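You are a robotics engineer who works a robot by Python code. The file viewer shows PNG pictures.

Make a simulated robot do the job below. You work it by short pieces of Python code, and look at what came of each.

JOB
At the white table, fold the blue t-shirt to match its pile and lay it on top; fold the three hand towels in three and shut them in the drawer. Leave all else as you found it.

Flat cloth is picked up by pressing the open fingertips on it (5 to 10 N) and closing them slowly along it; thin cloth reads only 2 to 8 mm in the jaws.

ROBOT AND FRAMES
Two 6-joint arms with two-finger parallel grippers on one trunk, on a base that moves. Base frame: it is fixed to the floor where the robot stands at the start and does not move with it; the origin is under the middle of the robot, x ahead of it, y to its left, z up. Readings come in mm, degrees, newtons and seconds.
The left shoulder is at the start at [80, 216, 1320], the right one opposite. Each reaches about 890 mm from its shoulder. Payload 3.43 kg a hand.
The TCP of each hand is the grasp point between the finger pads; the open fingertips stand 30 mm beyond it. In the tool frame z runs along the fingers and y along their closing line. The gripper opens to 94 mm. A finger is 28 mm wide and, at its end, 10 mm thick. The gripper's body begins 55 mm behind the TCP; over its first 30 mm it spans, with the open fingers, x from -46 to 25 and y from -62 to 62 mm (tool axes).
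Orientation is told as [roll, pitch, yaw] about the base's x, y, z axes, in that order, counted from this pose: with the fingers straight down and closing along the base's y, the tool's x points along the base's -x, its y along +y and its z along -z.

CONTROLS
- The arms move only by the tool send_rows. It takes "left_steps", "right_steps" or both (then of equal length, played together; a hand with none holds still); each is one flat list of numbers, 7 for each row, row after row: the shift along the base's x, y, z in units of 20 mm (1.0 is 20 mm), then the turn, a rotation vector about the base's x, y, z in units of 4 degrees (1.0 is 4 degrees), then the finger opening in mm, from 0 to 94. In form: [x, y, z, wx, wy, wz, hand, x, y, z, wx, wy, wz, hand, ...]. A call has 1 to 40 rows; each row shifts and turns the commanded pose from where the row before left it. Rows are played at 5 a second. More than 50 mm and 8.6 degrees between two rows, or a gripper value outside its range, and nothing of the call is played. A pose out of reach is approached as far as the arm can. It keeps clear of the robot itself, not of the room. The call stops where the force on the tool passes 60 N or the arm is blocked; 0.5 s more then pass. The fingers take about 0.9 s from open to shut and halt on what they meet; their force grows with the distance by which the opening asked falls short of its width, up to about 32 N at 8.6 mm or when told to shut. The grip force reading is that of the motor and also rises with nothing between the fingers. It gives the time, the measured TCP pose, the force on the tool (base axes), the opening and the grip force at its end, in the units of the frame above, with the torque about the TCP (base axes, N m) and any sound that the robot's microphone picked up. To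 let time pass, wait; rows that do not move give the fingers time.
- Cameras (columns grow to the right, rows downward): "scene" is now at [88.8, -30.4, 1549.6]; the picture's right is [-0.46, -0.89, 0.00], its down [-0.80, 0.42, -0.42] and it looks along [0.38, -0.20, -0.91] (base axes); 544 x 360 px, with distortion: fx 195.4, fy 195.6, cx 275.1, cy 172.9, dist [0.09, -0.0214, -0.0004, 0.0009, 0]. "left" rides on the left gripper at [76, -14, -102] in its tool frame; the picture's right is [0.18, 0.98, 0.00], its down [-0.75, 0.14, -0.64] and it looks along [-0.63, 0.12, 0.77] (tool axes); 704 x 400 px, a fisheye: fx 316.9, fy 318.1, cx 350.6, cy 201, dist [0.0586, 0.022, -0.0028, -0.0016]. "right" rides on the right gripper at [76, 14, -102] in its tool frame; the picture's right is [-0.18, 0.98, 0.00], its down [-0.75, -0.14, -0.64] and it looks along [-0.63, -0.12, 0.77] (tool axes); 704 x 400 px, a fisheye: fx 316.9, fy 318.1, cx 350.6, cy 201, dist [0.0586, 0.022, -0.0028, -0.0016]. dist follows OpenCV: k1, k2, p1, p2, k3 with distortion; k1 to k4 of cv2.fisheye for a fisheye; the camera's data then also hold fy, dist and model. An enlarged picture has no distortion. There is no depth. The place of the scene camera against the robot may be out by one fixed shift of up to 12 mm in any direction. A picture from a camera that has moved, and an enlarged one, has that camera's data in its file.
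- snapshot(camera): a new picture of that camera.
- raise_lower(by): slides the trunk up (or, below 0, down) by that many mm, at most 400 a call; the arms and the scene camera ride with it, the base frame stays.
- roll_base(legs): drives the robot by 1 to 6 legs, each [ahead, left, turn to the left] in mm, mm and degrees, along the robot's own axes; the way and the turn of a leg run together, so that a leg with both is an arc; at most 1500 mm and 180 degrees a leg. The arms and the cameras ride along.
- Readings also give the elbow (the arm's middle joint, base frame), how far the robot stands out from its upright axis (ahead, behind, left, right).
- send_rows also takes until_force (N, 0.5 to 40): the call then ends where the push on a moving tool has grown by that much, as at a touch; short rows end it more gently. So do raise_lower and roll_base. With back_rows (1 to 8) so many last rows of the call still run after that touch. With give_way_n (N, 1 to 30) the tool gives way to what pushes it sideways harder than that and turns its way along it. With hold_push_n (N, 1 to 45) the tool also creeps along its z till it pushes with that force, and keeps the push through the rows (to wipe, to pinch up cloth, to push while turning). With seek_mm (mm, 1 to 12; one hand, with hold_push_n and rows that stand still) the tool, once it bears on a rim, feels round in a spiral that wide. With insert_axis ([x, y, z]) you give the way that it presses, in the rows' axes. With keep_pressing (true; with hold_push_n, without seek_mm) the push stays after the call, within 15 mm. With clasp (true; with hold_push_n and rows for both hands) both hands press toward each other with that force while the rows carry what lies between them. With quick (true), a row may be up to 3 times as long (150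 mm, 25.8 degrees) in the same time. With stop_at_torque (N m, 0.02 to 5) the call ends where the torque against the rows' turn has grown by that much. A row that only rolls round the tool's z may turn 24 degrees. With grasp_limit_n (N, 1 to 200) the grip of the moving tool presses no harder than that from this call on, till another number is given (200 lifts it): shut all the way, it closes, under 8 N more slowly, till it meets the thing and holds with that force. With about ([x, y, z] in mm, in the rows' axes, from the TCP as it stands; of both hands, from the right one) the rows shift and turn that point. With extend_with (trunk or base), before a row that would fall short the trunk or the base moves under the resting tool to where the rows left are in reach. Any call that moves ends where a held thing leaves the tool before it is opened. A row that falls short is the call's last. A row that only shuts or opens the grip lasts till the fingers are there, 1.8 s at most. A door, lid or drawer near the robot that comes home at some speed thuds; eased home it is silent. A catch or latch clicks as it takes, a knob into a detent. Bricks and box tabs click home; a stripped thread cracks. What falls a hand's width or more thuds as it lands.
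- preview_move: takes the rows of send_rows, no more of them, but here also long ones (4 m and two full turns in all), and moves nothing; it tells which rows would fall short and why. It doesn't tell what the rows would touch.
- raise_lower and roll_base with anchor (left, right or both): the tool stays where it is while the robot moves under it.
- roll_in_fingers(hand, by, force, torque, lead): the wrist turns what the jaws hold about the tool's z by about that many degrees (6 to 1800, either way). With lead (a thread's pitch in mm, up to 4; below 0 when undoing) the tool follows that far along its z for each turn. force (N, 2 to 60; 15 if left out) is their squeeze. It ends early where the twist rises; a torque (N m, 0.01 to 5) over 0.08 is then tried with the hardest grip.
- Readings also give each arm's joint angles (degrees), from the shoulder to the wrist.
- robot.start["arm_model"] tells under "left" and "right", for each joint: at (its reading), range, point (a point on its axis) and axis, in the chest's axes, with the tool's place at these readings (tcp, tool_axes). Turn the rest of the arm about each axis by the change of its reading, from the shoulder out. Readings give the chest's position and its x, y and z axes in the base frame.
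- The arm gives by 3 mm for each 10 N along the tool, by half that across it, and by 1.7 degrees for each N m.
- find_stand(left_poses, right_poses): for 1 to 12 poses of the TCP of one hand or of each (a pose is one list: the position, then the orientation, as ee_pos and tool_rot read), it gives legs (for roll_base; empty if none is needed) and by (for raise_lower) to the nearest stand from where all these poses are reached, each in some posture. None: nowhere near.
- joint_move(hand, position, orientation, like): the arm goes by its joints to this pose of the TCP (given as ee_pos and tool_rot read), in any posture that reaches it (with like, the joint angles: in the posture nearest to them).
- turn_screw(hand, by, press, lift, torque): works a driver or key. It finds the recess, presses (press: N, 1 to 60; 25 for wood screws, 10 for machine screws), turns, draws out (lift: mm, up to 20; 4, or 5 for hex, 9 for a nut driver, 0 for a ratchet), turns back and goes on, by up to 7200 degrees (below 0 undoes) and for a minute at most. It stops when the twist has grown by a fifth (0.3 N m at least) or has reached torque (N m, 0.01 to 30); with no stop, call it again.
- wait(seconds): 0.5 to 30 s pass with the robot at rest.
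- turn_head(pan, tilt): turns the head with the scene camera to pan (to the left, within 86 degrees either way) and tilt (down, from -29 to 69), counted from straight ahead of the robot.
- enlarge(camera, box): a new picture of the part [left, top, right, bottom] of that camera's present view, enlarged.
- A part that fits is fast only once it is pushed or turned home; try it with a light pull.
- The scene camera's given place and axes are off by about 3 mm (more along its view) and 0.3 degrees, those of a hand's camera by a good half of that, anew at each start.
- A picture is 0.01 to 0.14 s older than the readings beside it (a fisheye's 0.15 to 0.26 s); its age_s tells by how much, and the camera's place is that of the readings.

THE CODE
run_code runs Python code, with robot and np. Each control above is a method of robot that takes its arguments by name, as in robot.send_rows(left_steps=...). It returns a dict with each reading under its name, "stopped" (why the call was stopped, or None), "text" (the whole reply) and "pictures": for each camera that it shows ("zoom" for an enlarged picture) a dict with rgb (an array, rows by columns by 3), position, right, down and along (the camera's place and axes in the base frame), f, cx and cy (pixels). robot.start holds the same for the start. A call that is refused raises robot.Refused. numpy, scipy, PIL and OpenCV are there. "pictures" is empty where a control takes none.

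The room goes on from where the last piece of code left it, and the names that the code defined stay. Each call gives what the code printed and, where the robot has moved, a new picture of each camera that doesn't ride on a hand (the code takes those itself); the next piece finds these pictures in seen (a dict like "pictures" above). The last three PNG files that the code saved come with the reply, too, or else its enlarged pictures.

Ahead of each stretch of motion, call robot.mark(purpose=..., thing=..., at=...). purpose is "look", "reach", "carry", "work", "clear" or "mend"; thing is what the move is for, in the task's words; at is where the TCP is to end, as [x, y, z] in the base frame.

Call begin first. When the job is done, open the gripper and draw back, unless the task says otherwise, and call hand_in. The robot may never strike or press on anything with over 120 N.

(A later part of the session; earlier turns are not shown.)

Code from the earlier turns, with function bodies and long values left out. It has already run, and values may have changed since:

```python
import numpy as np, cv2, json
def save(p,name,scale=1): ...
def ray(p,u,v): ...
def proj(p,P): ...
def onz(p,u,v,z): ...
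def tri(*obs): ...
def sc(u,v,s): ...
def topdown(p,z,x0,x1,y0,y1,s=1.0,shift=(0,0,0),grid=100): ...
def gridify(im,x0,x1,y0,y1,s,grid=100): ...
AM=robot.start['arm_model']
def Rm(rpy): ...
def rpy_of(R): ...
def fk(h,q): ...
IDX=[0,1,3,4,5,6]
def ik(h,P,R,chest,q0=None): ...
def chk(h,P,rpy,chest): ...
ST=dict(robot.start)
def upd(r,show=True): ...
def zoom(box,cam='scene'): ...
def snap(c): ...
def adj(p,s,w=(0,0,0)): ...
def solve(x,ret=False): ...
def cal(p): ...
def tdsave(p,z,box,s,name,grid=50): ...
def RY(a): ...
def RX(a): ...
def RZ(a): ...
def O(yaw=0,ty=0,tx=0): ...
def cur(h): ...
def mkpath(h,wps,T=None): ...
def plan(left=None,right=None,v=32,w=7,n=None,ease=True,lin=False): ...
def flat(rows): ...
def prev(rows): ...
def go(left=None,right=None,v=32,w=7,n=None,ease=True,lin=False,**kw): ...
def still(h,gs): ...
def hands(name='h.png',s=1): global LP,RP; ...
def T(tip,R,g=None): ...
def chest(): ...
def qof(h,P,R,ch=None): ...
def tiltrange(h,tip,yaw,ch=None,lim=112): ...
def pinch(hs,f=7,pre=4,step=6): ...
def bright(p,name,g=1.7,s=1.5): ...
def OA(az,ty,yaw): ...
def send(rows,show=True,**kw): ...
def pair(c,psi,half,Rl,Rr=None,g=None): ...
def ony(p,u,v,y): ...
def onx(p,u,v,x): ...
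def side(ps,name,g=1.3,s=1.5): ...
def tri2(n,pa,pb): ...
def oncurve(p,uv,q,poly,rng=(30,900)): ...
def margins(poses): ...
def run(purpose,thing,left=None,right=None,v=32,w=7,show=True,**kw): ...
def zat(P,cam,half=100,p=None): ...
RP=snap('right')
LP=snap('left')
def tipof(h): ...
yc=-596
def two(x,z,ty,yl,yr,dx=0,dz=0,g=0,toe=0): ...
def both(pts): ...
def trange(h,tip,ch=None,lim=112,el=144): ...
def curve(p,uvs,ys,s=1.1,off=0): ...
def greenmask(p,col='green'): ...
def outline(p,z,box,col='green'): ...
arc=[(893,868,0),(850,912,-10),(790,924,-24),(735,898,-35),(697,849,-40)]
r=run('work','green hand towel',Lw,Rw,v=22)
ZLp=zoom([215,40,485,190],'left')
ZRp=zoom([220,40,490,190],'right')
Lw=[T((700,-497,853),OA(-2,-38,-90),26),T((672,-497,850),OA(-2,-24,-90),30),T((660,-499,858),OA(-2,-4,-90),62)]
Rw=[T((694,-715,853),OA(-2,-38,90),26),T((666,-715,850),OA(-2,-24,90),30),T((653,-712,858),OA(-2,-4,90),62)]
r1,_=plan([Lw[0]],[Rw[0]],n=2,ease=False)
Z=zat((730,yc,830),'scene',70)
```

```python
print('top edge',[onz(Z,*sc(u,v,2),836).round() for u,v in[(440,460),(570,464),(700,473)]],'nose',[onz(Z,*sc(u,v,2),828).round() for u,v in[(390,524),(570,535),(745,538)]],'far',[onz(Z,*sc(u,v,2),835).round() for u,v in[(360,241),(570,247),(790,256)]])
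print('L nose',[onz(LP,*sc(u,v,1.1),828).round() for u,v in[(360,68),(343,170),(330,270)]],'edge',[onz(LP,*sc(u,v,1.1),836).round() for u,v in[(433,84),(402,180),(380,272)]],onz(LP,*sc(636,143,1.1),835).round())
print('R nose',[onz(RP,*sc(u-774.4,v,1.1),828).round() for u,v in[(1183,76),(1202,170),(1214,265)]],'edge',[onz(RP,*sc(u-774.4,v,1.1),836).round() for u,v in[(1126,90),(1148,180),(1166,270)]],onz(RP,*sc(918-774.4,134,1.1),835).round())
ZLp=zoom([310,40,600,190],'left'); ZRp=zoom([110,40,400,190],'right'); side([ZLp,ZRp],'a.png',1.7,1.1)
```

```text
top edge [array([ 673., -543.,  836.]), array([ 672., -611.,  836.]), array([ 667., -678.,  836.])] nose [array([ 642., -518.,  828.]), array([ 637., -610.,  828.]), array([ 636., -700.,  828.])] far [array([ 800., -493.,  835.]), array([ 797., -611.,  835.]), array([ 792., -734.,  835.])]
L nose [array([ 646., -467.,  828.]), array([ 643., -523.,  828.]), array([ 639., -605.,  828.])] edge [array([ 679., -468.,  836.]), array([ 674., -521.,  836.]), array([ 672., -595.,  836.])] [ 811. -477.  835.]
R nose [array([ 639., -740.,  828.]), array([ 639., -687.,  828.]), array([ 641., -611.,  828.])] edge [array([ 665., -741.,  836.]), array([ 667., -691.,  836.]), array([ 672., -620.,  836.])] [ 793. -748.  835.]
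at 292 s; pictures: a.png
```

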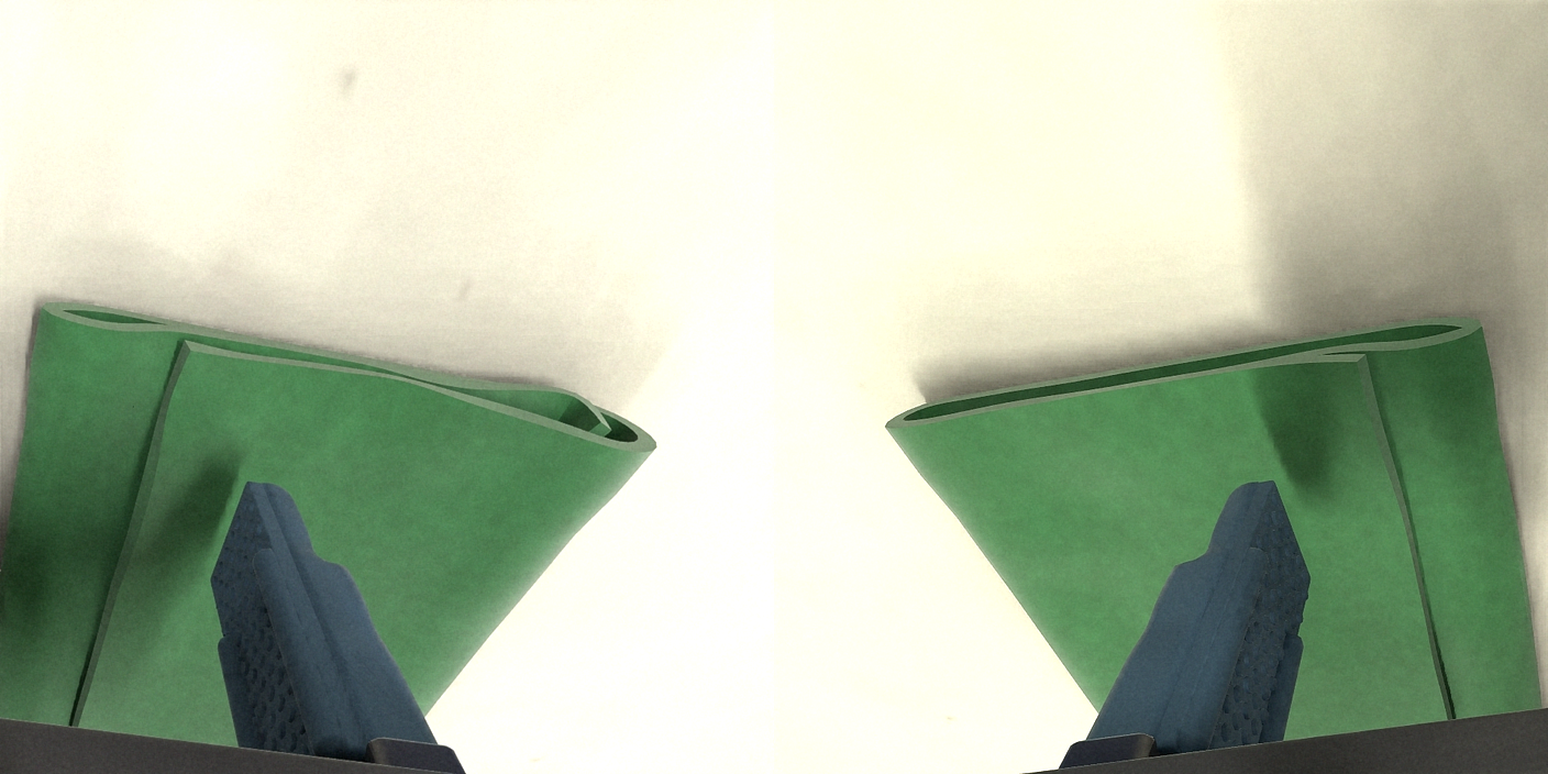

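```python
RL=OA(-1.5,-9,-90); RR=OA(-1.5,-9,90)
Lw=[T((668,-520,846),RL,66),T((670,-521,830),RL,66)]
Rw=[T((663,-691,846),RR,66),T((665,-692,830),RR,66)]
r=run('reach','green hand towel',Lw,Rw,v=16)
pinch(['left','right'],7,pre=3,step=8)
hands(s=1.1)
ZLp=zoom([270,30,450,210],'left'); ZRp=zoom([260,30,440,210],'right'); side([ZLp,ZRp],'a.png',1.7,1.0)
```

```text
5 rows: every row is in reach
t 293.8 stop=None base [329.6, -594.5, 0.7] chest z 1382
  left [665.6, -521.2, 859.7] [9.0, 0.3, -91.3] F[-1.9, -0.6, 2.6] w 66.4 g 0.0
  right [660.5, -691.8, 859.9] [-8.7, -0.1, 88.2] F[-2.5, 3.3, 3.6] w 66.0 g 0.0 
  >> left joints allow a turn about the tool's z of: [110.0, -230.0] right joints allow a turn about the tool's z of: [230.0, -110.0]
t 297.8 stop=None base [329.5, -594.5, 0.7] chest z 1382
  left [666.5, -521.5, 857.5] [9.1, 0.0, -91.2] F[-0.3, 0.0, 9.6] w 13.6 g 31.3
  right [661.2, -690.8, 856.9] [-9.2, -0.1, 88.3] F[-1.4, 3.4, 8.5] w 12.8 g 30.0 
  >> left joints allow a turn about the tool's z of: [110.0, -230.0] right joints allow a turn about the tool's z of: [230.0, -110.0]
at 298 s; pictures: scene, h.png, a.png
```

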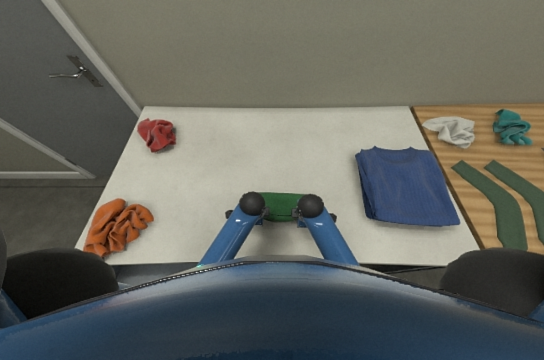

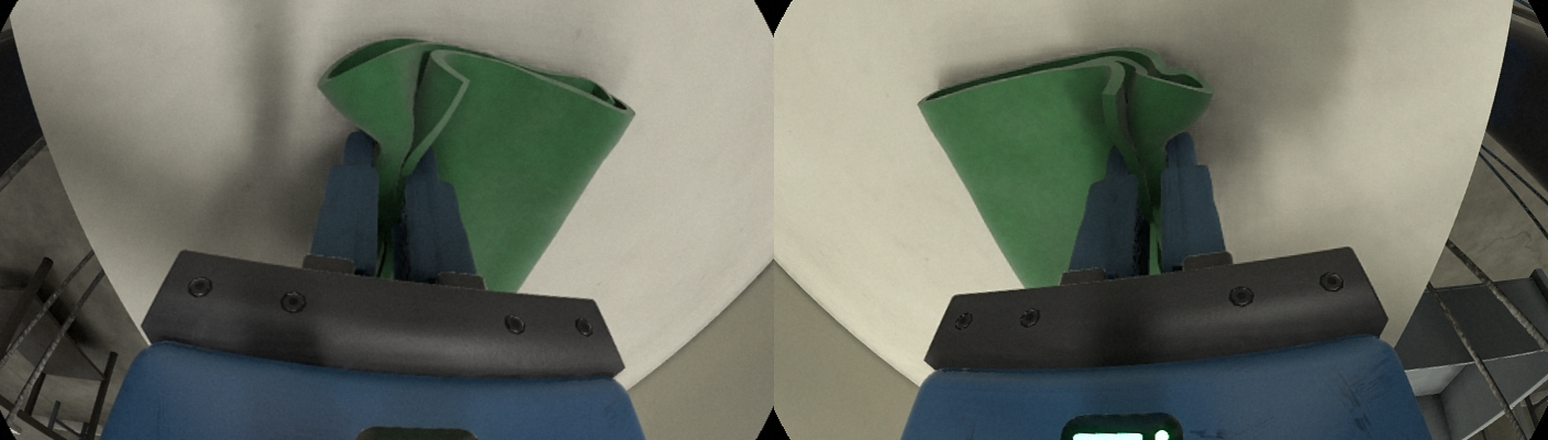

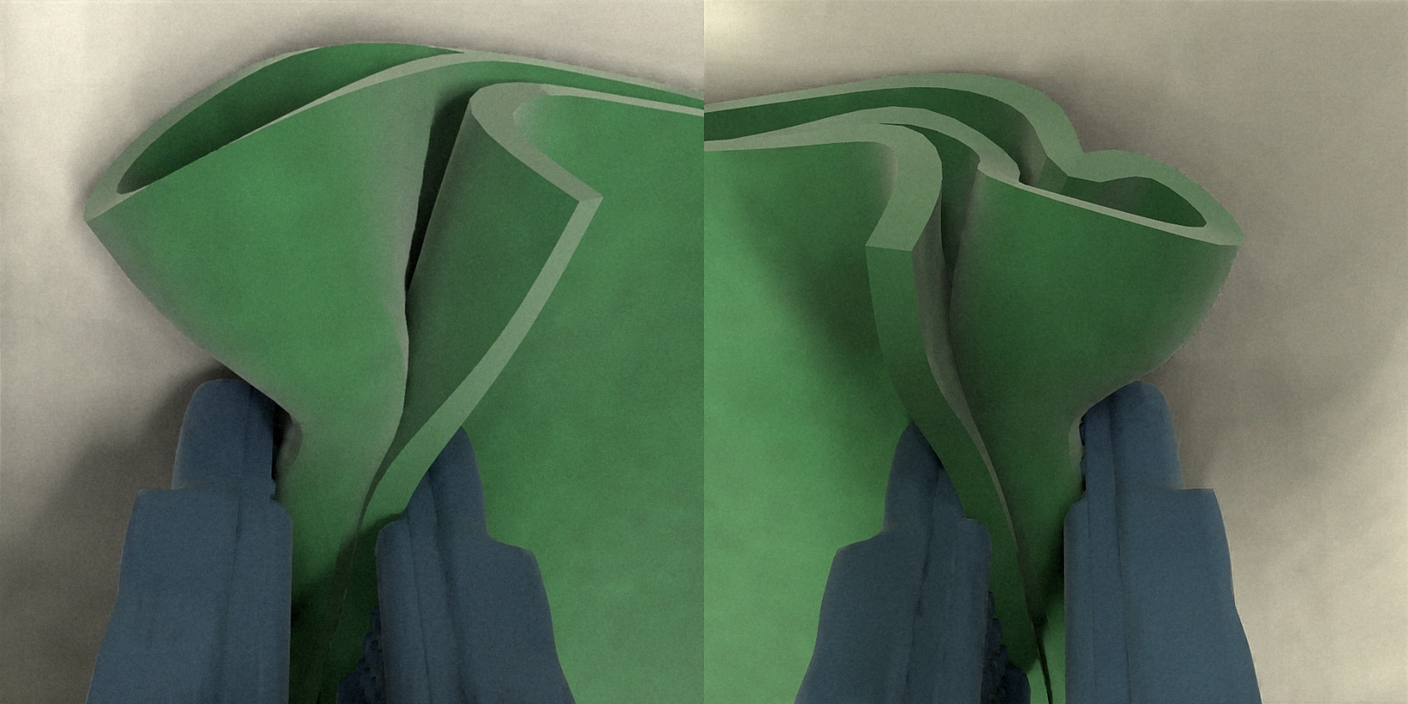

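```python
arc=[(678,860,-12),(715,925,-20),(755,975,-28)]
Lw=[T((x+2,-521,z),OA(-0.5,ty,-90),0) for x,z,ty in arc]
Rw=[T((x-1,-692,z),OA(-0.5,ty,90),0) for x,z,ty in arc]
r=run('carry','green hand towel',Lw,Rw,v=22)
print([ (k,v) for k,v in ST.items() if 'stands' in k or 'trunk' in k])
Z=zat((760,yc,900),'scene',80); save(Z,'z.png',2); hands(s=1.1)
```

```text
10 rows: every row is in reach
t 300.4 stop=None base [329.6, -594.5, 0.7] chest z 1382
  left [743.0, -521.1, 998.7] [28.0, -0.1, -90.8] F[-0.8, -1.7, 1.0] w 10.8 g 21.1
  right [740.0, -692.3, 998.7] [-27.5, -0.3, 89.7] F[-2.5, 3.0, -0.1] w 12.0 g 27.2 
  >> left joints allow a turn about the tool's z of: [100.0, -230.0] right joints allow a turn about the tool's z of: [240.0, -100.0]
[('trunk travel left (down, up)', [-714.0, 126.0]), ('stands out', [440.0, 390.0, 370.0, 380.0])]
at 301 s; pictures: scene, z.png, h.png
```

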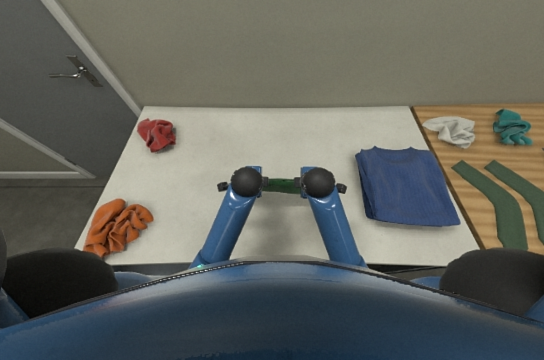

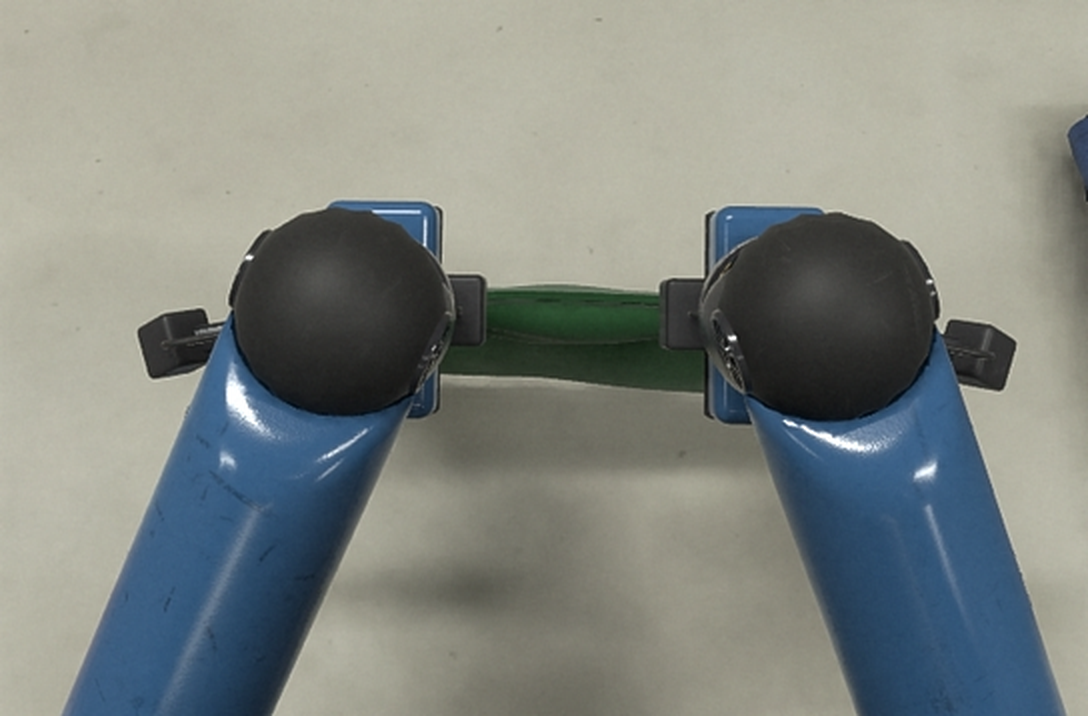

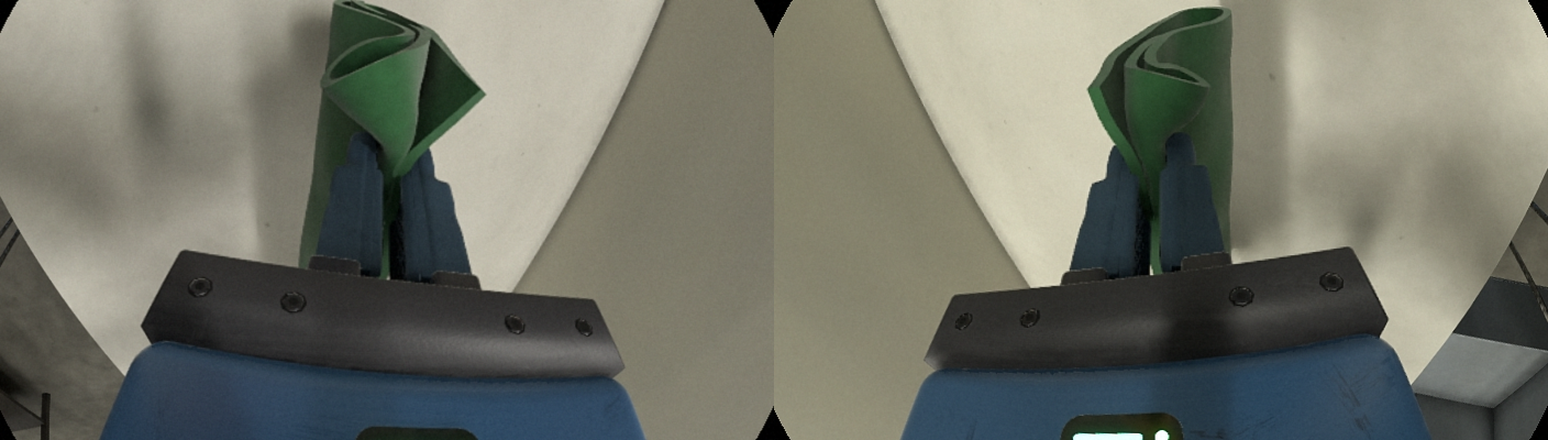

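```python
def legs_to(pts):
    x,y,h=ST['robot x, y, heading']; out=[]
    for X,Y,H in pts:
        c,s=np.cos(np.radians((h+H)/2)),np.sin(np.radians((h+H)/2)); dx,dy=X-x,Y-y
        out.append([round(c*dx+s*dy,1),round(-s*dx+c*dy,1),round(H-h,1)]); x,y,h=X,Y,H
    return out
lg=legs_to([(-50,-580,0),(-90,-147,0)]); print(lg)
robot.mark(purpose='carry',thing='green hand towel',at=[322,-62,999])
r=robot.roll_base(legs=lg); upd(r)
S=cal(snap('scene')); save(S,'s.png',2); hands(s=1.1)
```

```text
[[np.float64(-379.5), np.float64(16.8), -0.7], [np.float64(-40.0), np.float64(433.0), 0]]
t 307.1 stop=None base [-83.1, -143.0, -0.5] chest z 1382
  left [330.8, -74.5, 998.3] [27.9, -0.2, -91.4] F[-0.8, -1.5, 2.0] w 10.8 g 21.7
  right [326.0, -246.0, 998.7] [-27.5, -0.3, 89.1] F[-2.8, 4.1, 1.8] w 12.0 g 27.0
at 307 s; pictures: scene, s.png, h.png
```

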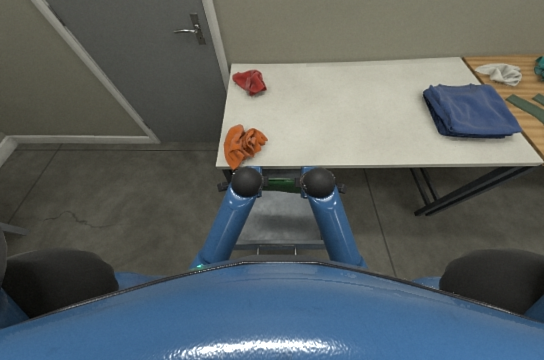

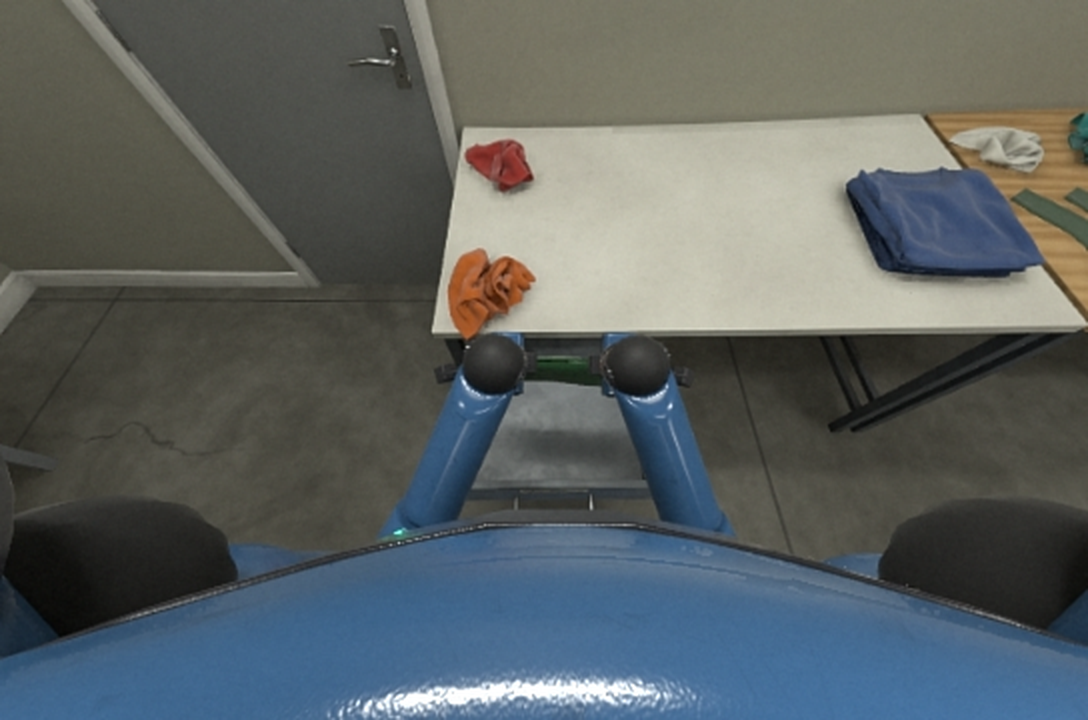

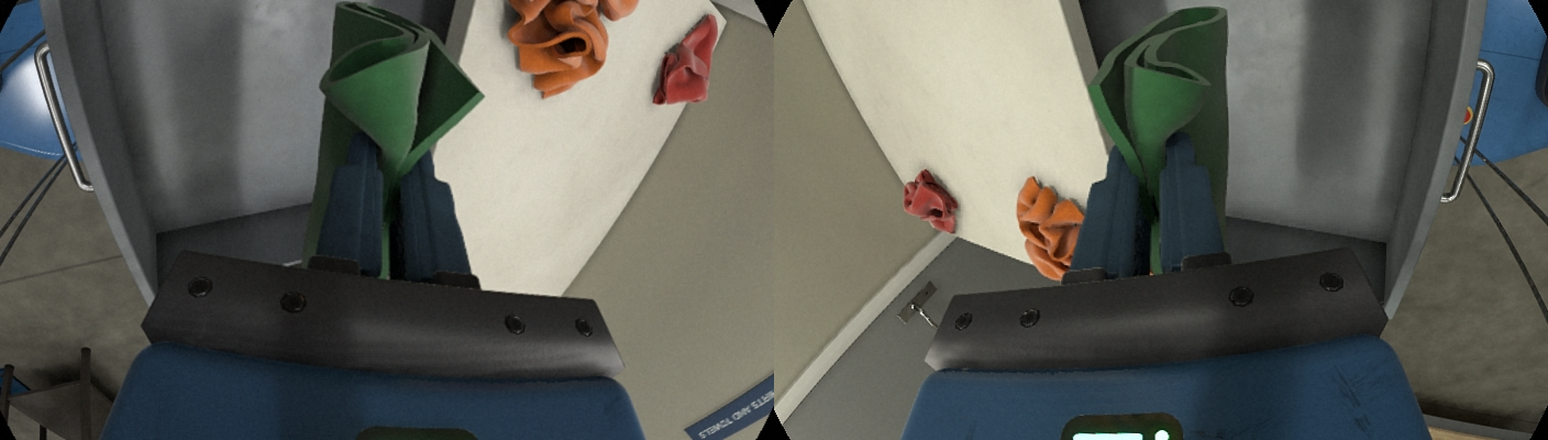

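```python
print('right wall foot',onz(LP,*sc(157,233,1.1),655),onz(LP,*sc(305,205,1.1),655))
print('left wall foot',onz(RP,*sc(1387-774.4,243,1.1),655),onz(RP,*sc(1228-774.4,217,1.1),655))
print('handle',tri((LP,*sc(41,52,1.1)),(RP,*sc(1449-774.4,197,1.1))),tri((LP,*sc(86,187,1.1)),(RP,*sc(1487-774.4,66,1.1))))
print('table edge',onz(S,*sc(432,331,2),820),onz(S,*sc(800,330,2),820))
Z=zat((350,-150,700),'scene',75); save(Z,'z.png',2)
OZ=zat((620,20,840),'scene',36); OL=zoom([420,0,620,110],'left'); side([OZ,OL],'a.png',1.2,1.2)
```

```text
right wall foot [ 177.11882845 -359.36038515  655.        ] [ 413.53741112 -362.3066993   655.        ]
left wall foot [179.98983694  65.73032716 655.        ] [443.47780402  67.72327975 655.        ]
handle (array([130.1, -71.7, 711.7]), [4.0, 4.0]) (array([ 129.1, -224.9,  709.4]), [3.1, 3.1])
table edge [511.19965167 136.53324548 820.        ] [ 506.16904842 -716.63101882  820.        ]
at 307 s; pictures: z.png, a.png
```

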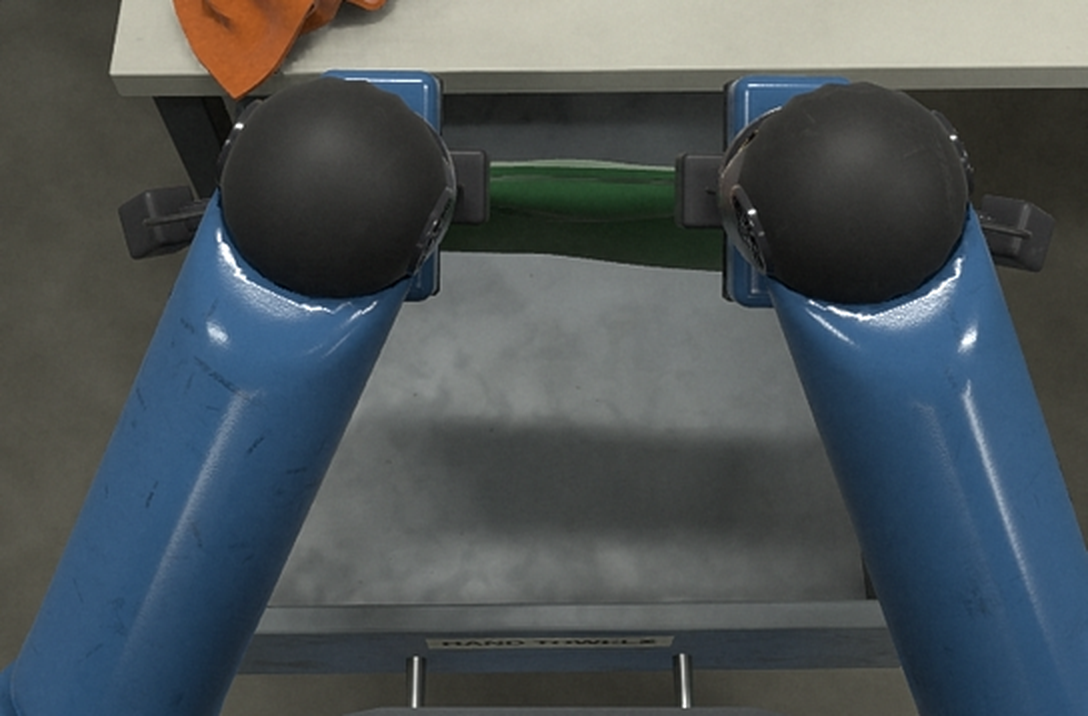

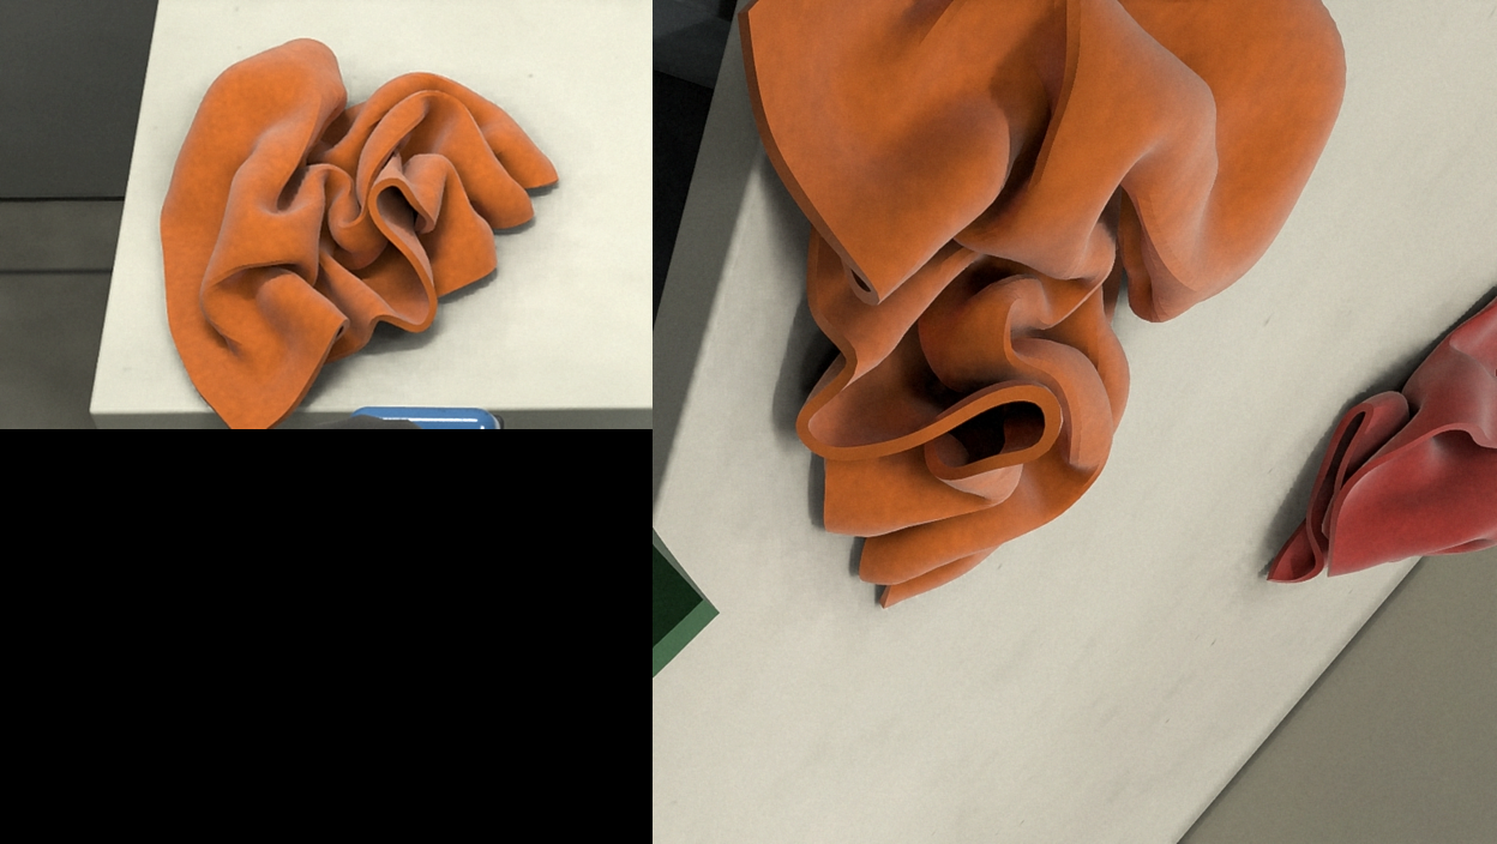

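```python
print(oncurve(Z,sc(864,580,2),LP,[sc(157,233,1.1),sc(305,205,1.1)],rng=(600,1200)))
ZL=zoom([120,150,320,260],'left'); side([ZL],'a.png',2.2,1)
yD=-147
def dpair(x,z,ty,g=0,h=85.5): return T((x+1.5,yD+h,z),OA(0,ty,-90),g),T((x-1.5,yD-h,z),OA(0,ty,90),g)
pts=[dpair(400,880,-28),dpair(452,790,-30),dpair(440,752,-32),dpair(400,712,-32),dpair(362,684,-30)]
rows,poses=plan(*both(pts),v=24); prev(rows); margins(poses)
```

```text
(array([ 215.1, -353.2,  663.2]), np.float64(0.0))
17 rows: every row is in reach
left min [ -30.   -7.   80.  -19. -100.  -67.] max [-22.   2. 130. -11. -47. -52.] err 0.0 at 9 elbow z 1018
right min [ -27.   -8.   81.  -18. -100.  -68.] max [-20.   1. 133. -11. -47. -54.] err 0.0 at 11 elbow z 1018
at 307 s; pictures: scene, a.png
```

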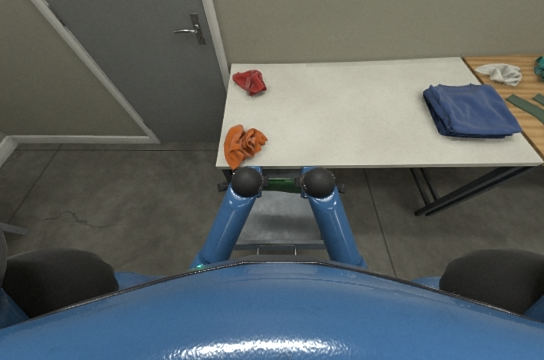

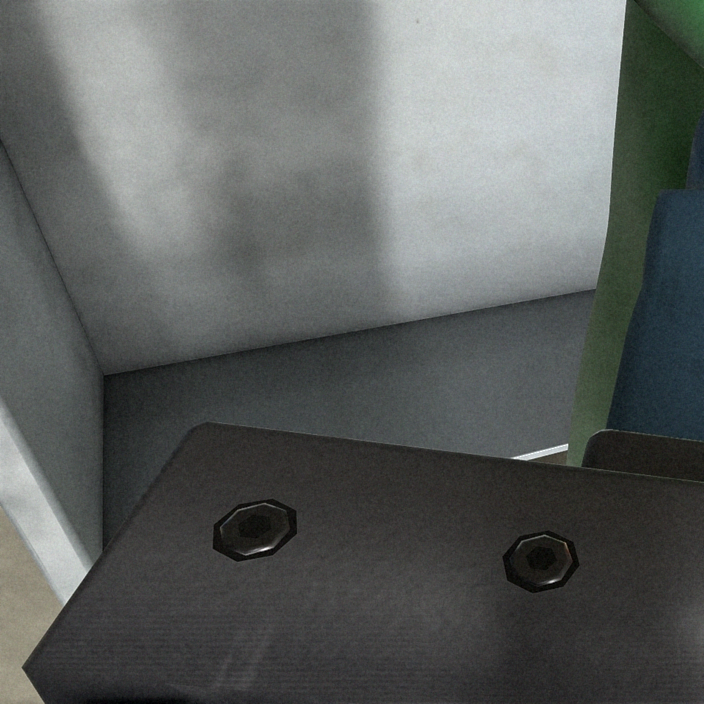

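```python
pts=[dpair(400,880,-28),dpair(455,795,-30),dpair(445,757,-32),dpair(405,716,-28),dpair(366,684,-15)]
r=run('carry','green hand towel',*both(pts),v=24)
hands(s=1.1); Z=zat((400,-150,680),'scene',60); save(Z,'z.png',2)
```

```text
17 rows: every row is in reach
t 311.2 stop=None base [-83.0, -143.1, -0.5] chest z 1382
  left [358.8, -62.7, 713.2] [15.3, 0.1, -89.9] F[-0.3, -0.1, 1.9] w 10.4 g 20.0
  right [356.3, -233.5, 712.6] [-15.3, -0.3, 90.0] F[-1.6, 3.8, 2.9] w 12.0 g 27.1 
  >> left joints allow a turn about the tool's z of: [100.0, -230.0] right joints allow a turn about the tool's z of: [230.0, -100.0]
at 311 s; pictures: scene, h.png, z.png
```

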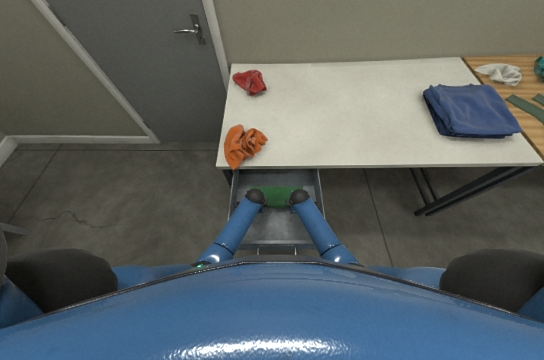

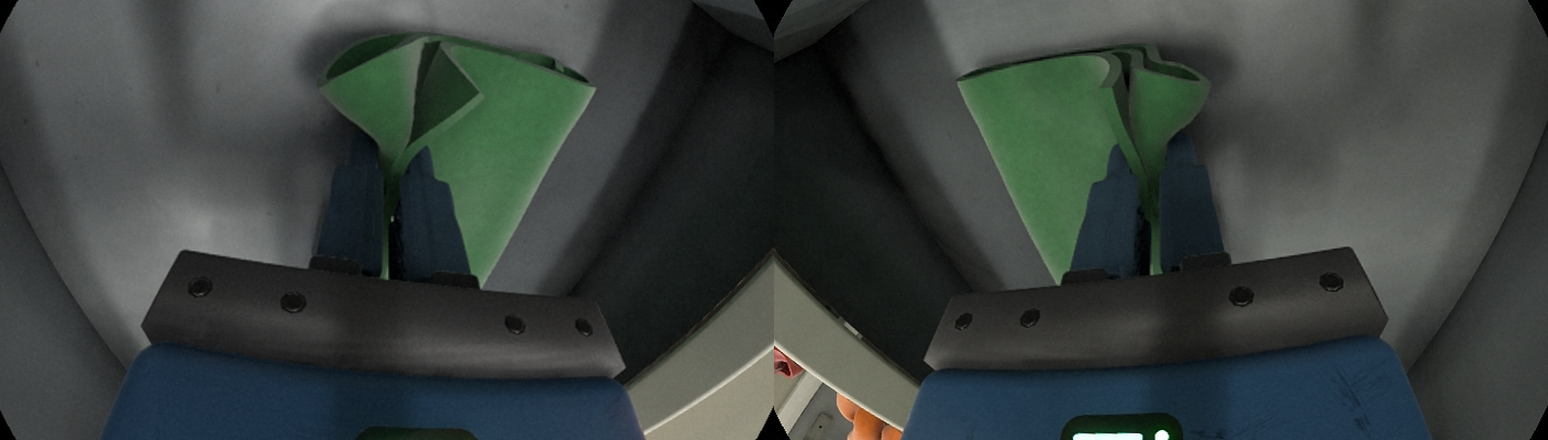

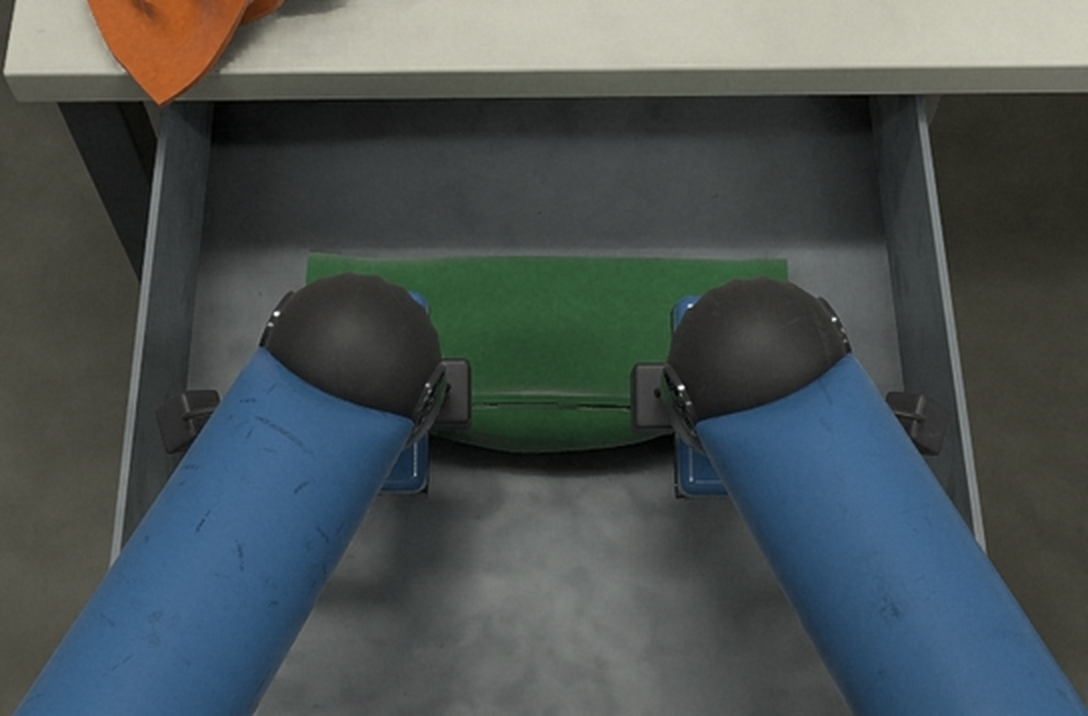

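```python
robot.mark(purpose='clear',thing='green hand towel',at=[300,-62,830])
r1,_=plan(*both([dpair(347,681,-13,48)]),n=3,ease=False); send(r1,show=False)
go(*both([dpair(318,683,-12,48),dpair(305,720,-14,48),dpair(310,800,-22,48)]),v=22)
hands(s=1.1); Z=zat((400,-150,680),'scene',60); save(Z,'z.png',2)
```

```text
t 314.7 stop=None base [-83.0, -143.1, -0.5] chest z 1382
  left [300.2, -60.7, 827.2] [22.1, -0.1, -90.3] F[-0.6, -0.1, 2.0] w 48.4 g 0.1
  right [297.9, -232.1, 828.3] [-22.0, 0.1, 90.0] F[-2.0, 2.8, 0.5] w 48.4 g 0.1 
  >> left joints allow a turn about the tool's z of: [110.0, -230.0] right joints allow a turn about the tool's z of: [230.0, -110.0]
at 315 s; pictures: scene, h.png, z.png
```

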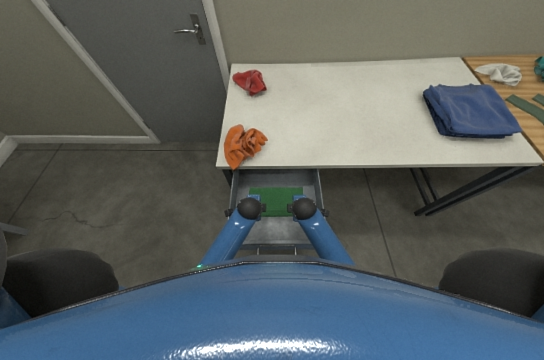

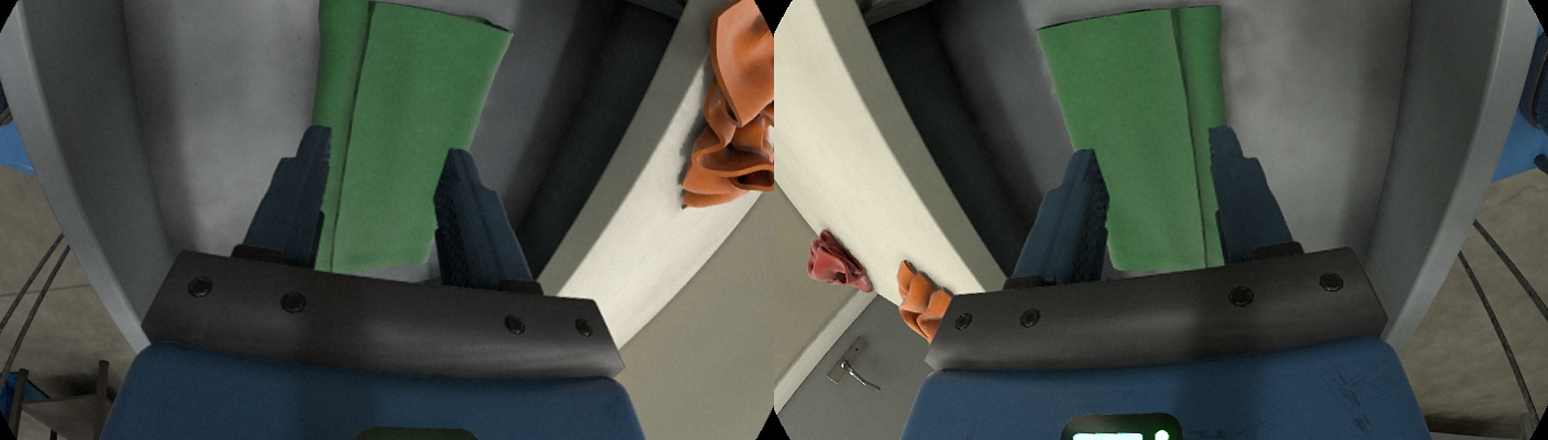

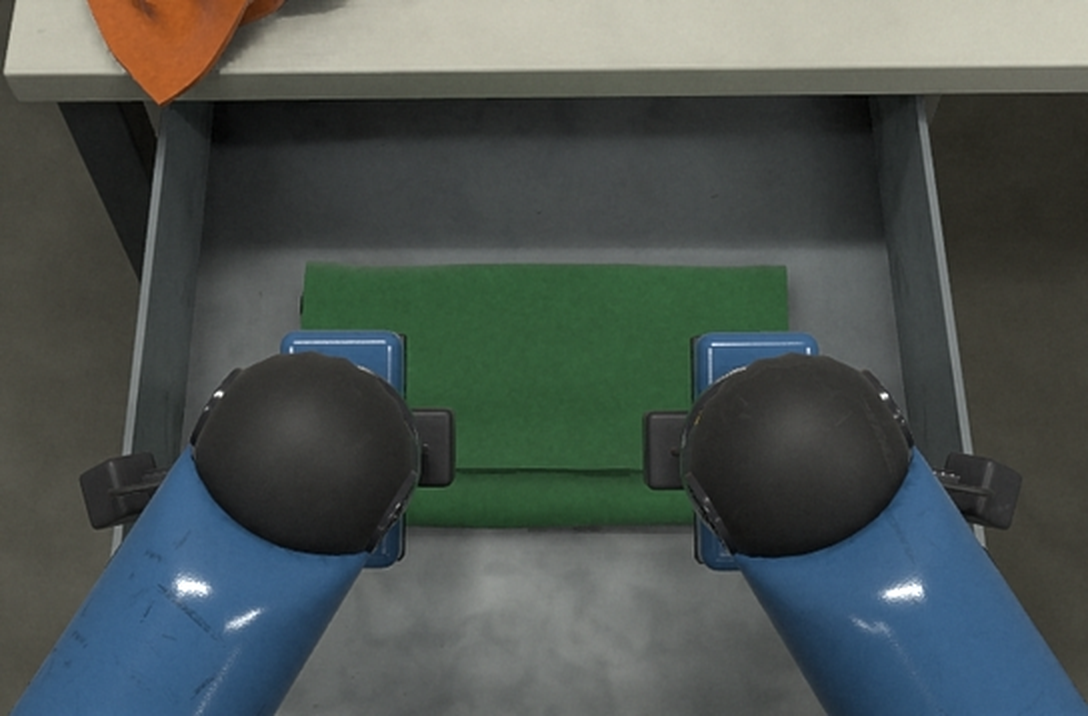

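```python
print('green far',onz(Z,*sc(306,265,2),678).round(),onz(Z,*sc(787,266,2),678).round(),'edge',onz(Z,*sc(550,469,2),678).round(),'nose',onz(Z,*sc(550,528,2),672).round())
OZ=zat((570,30,830),'scene',27); OL=zoom([590,0,704,200],'left'); side([OZ,OL],'a.png',1.15,1.4)
print(OZ['rgb'].shape,OL['rgb'].shape)
```

```text
green far [463.  -9. 678.] [ 460. -289.  678.] edge [ 338. -150.  678.] nose [ 307. -150.  672.]
(358, 544, 3) (704, 704, 3)
at 315 s; pictures: a.png
```

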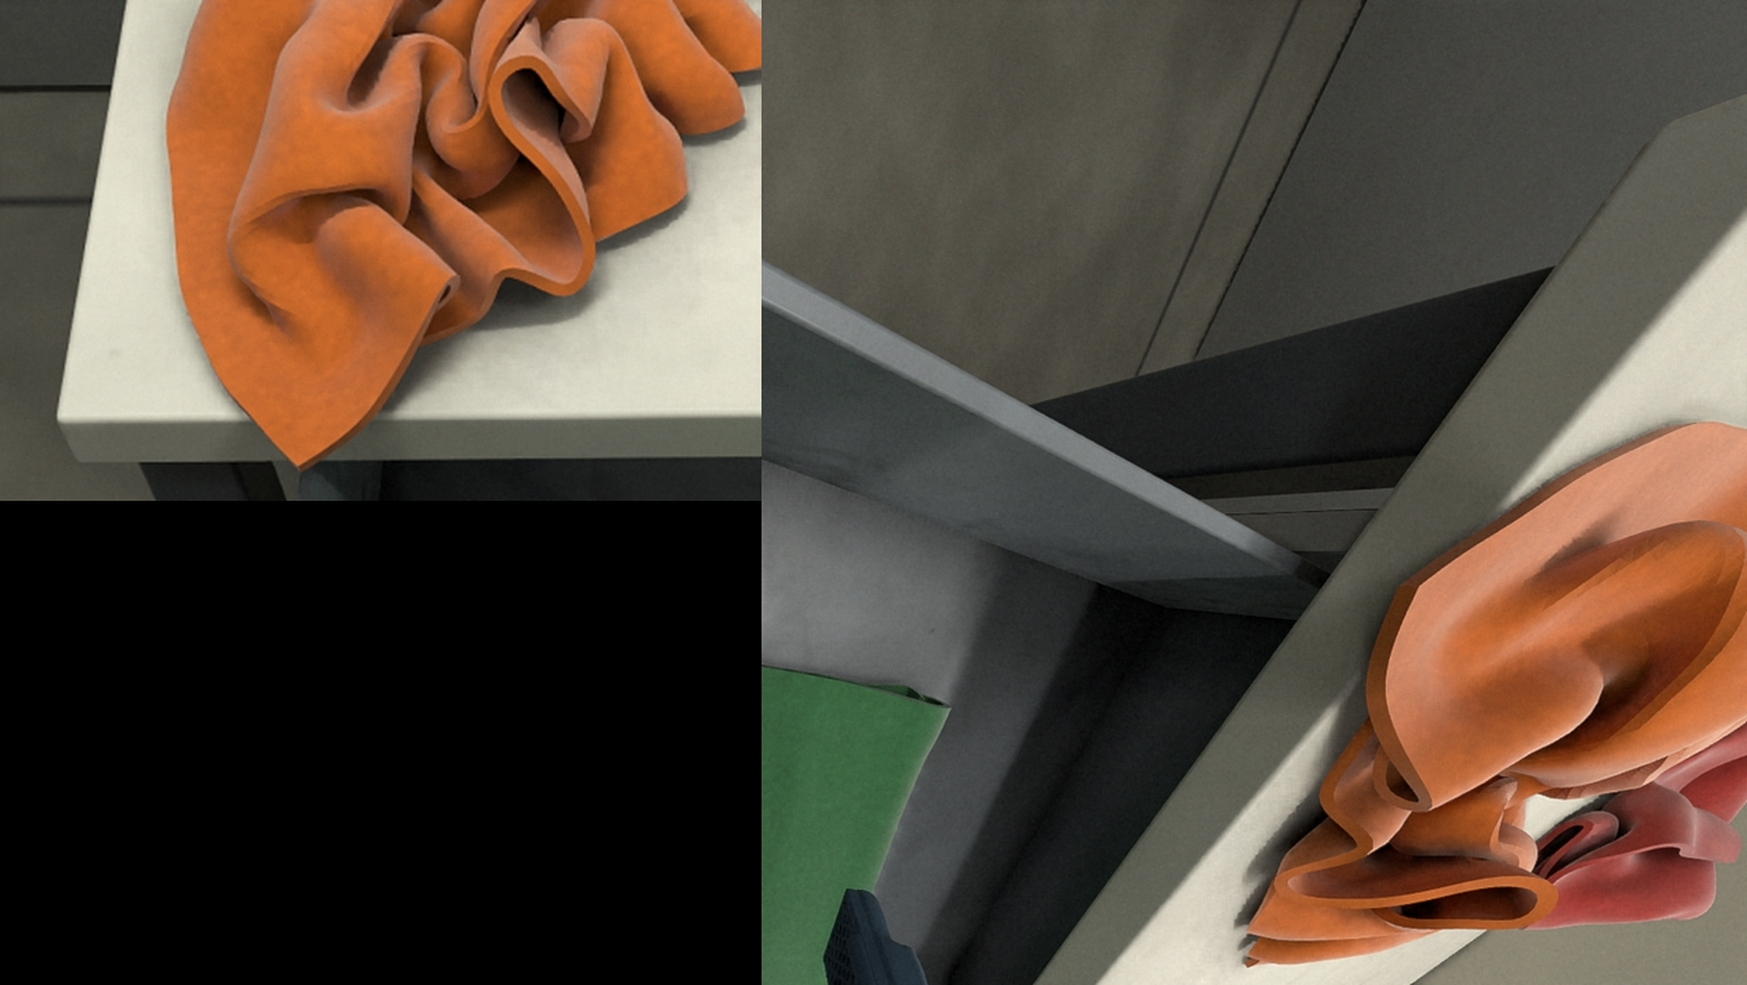

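```python
def sL(u,v): return sc(u-761.6,v,1.4)
def sZ(u,v): return sc(u,v,1.4)
print(tri((OZ,*sZ(301,465)),(OL,*sL(1412,586))))
pr=[sL(*p) for p in [(1412,586),(1388,630),(1378,690),(1400,760),(1428,805)]]
for p in [(335,443),(368,415),(395,372),(420,335),(455,280)]: print('right',oncurve(OZ,sZ(*p),OL,pr,rng=(500,1200)))
pl=[sL(*p) for p in [(1412,586),(1500,520),(1560,478),(1630,440),(1700,425),(1747,430)]]
for p in [(270,437),(245,410),(220,375),(200,340),(178,270)]: print('left',oncurve(OZ,sZ(*p),OL,pl,rng=(500,1200)))
print(tri((OZ,*sZ(455,280)),(OL,*sL(1428,805))))
print('table corner',tri((OZ,*sZ(58,415)),(OL,*sL(1747,100))), onz(OZ,*sZ(58,415),820),onz(OZ,*sZ(700,415),820))
```

```text
(array([486.1,  51.4, 822.9]), [0.8, 0.8])
right (array([493.1,  39.4, 825.2]), np.float64(0.4))
right (array([500.4,  27.9, 831.3]), np.float64(0.1))
right (array([512.8,  18.8, 838.4]), np.float64(0.2))
right (array([520.9,   9.5, 848.5]), np.float64(0.0))
right (array([538.7,  -1.7, 854.8]), np.float64(12.6))
left (array([497.5,  62.3, 822.3]), np.float64(0.3))
left (array([508.4,  72. , 822.1]), np.float64(0.1))
left (array([523.5,  82.6, 820.8]), np.float64(0.3))
left (array([537.8,  91.1, 821. ]), np.float64(0.2))
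left (array([565.1, 101.4, 824.2]), np.float64(0.4))
(array([541. ,   0.9, 852.4]), [2.1, 2.1])
table corner (array([522.8, 143.9, 797.3]), [0.5, 0.5]) [508.23941557 136.16706742 820.        ] [506.60900274 -82.50288706 820.        ]
at 315 s; pictures: none, as the robot has not moved
```

```python
print('edge by left cam',[onz(OL,*sL(u,v),820).round(1) for u,v in[(1345,695),(1200,890),(1520,490),(1740,205)]])
RO=OA(-25,-70,90); nO=RO[:,1]*np.sign(RO[2,1]); print(RO.round(2),nO)
def low(p,w=40): return T(np.array(p,float)+w/2*nO,RO,w)
Lw=[T((350,20,880),OA(-12,-48,0),44),low((440,76,822)),low((470,62,812))]
Rw=[T((360,-255,930),OA(20,-35,70),48),T((410,-265,1090),OA(60,-65,30),48),T((437,-255,1200),OA(90,-82,0),48)]
rows,poses=plan(Lw,Rw,v=30,w=8); prev(rows); margins(poses)
P,R,_=low((516,42,833)); q,e,_=qof('left',P,R); print(q[IDX].round(),e)
print(AM['left']['range'] if 'range' in AM['left'] else AM['left'].keys())
```

```text
edge by left cam [array([508.3,  27. , 820. ]), array([527.3, -49.9, 820. ]), array([508.4,  76.4, 820. ]), array([499. , 116.9, 820. ])]
[[-0.42 -0.31  0.85]
 [-0.91  0.14 -0.4 ]
 [-0.   -0.94 -0.34]] [ 0.30997552 -0.14454396  0.93969262]
28 rows: every row is in reach
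left min [-29. -28.  84. -10. -76. -57.] max [ 21.  -7. 124.  74. -40.   4.] err 0.0 at 22 elbow z 1018
right min [ -29.  -17.  103.  -10. -108.  -85.] max [ 18.  25. 132.  94. -77. -53.] err 0.0 at 23 elbow z 1018
[ 10.  -2.  83.  68. -36.  13.] 3.925086549841105e-13
[[-107.0, 107.0], [-66.0, 124.0], [0.0, 0.0], [2.0, 147.0], [-164.0, 164.0], [-115.0, 115.0], [-172.0, 172.0]]
at 315 s; pictures: scene
```

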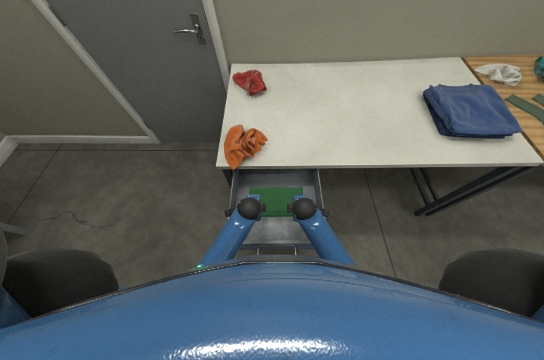

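```python
r=run('reach','orange hand towel',Lw,Rw,v=30,w=8)
LP=snap('left'); OZ=zat((510,40,830),'scene',27); OL=zat((490,50,823),'left',100); side([OZ,OL],'a.png',1.15,1.2)
```

```text
28 rows: every row is in reach
t 321.1 stop=None base [-83.0, -143.1, -0.5] chest z 1382
  left [450.1, 71.0, 841.6] [-70.0, 0.2, 65.1] F[-2.4, 2.8, 1.6] w 39.2 g 0.1
  right [437.1, -284.4, 1204.6] [-0.4, -81.8, 90.4] F[-0.5, 0.6, -5.4] w 48.4 g 0.1 
  >> left joints allow a turn about the tool's z of: [170.0, -170.0] right joints allow a turn about the tool's z of: [220.0, -120.0]
at 321 s; pictures: scene, a.png
```

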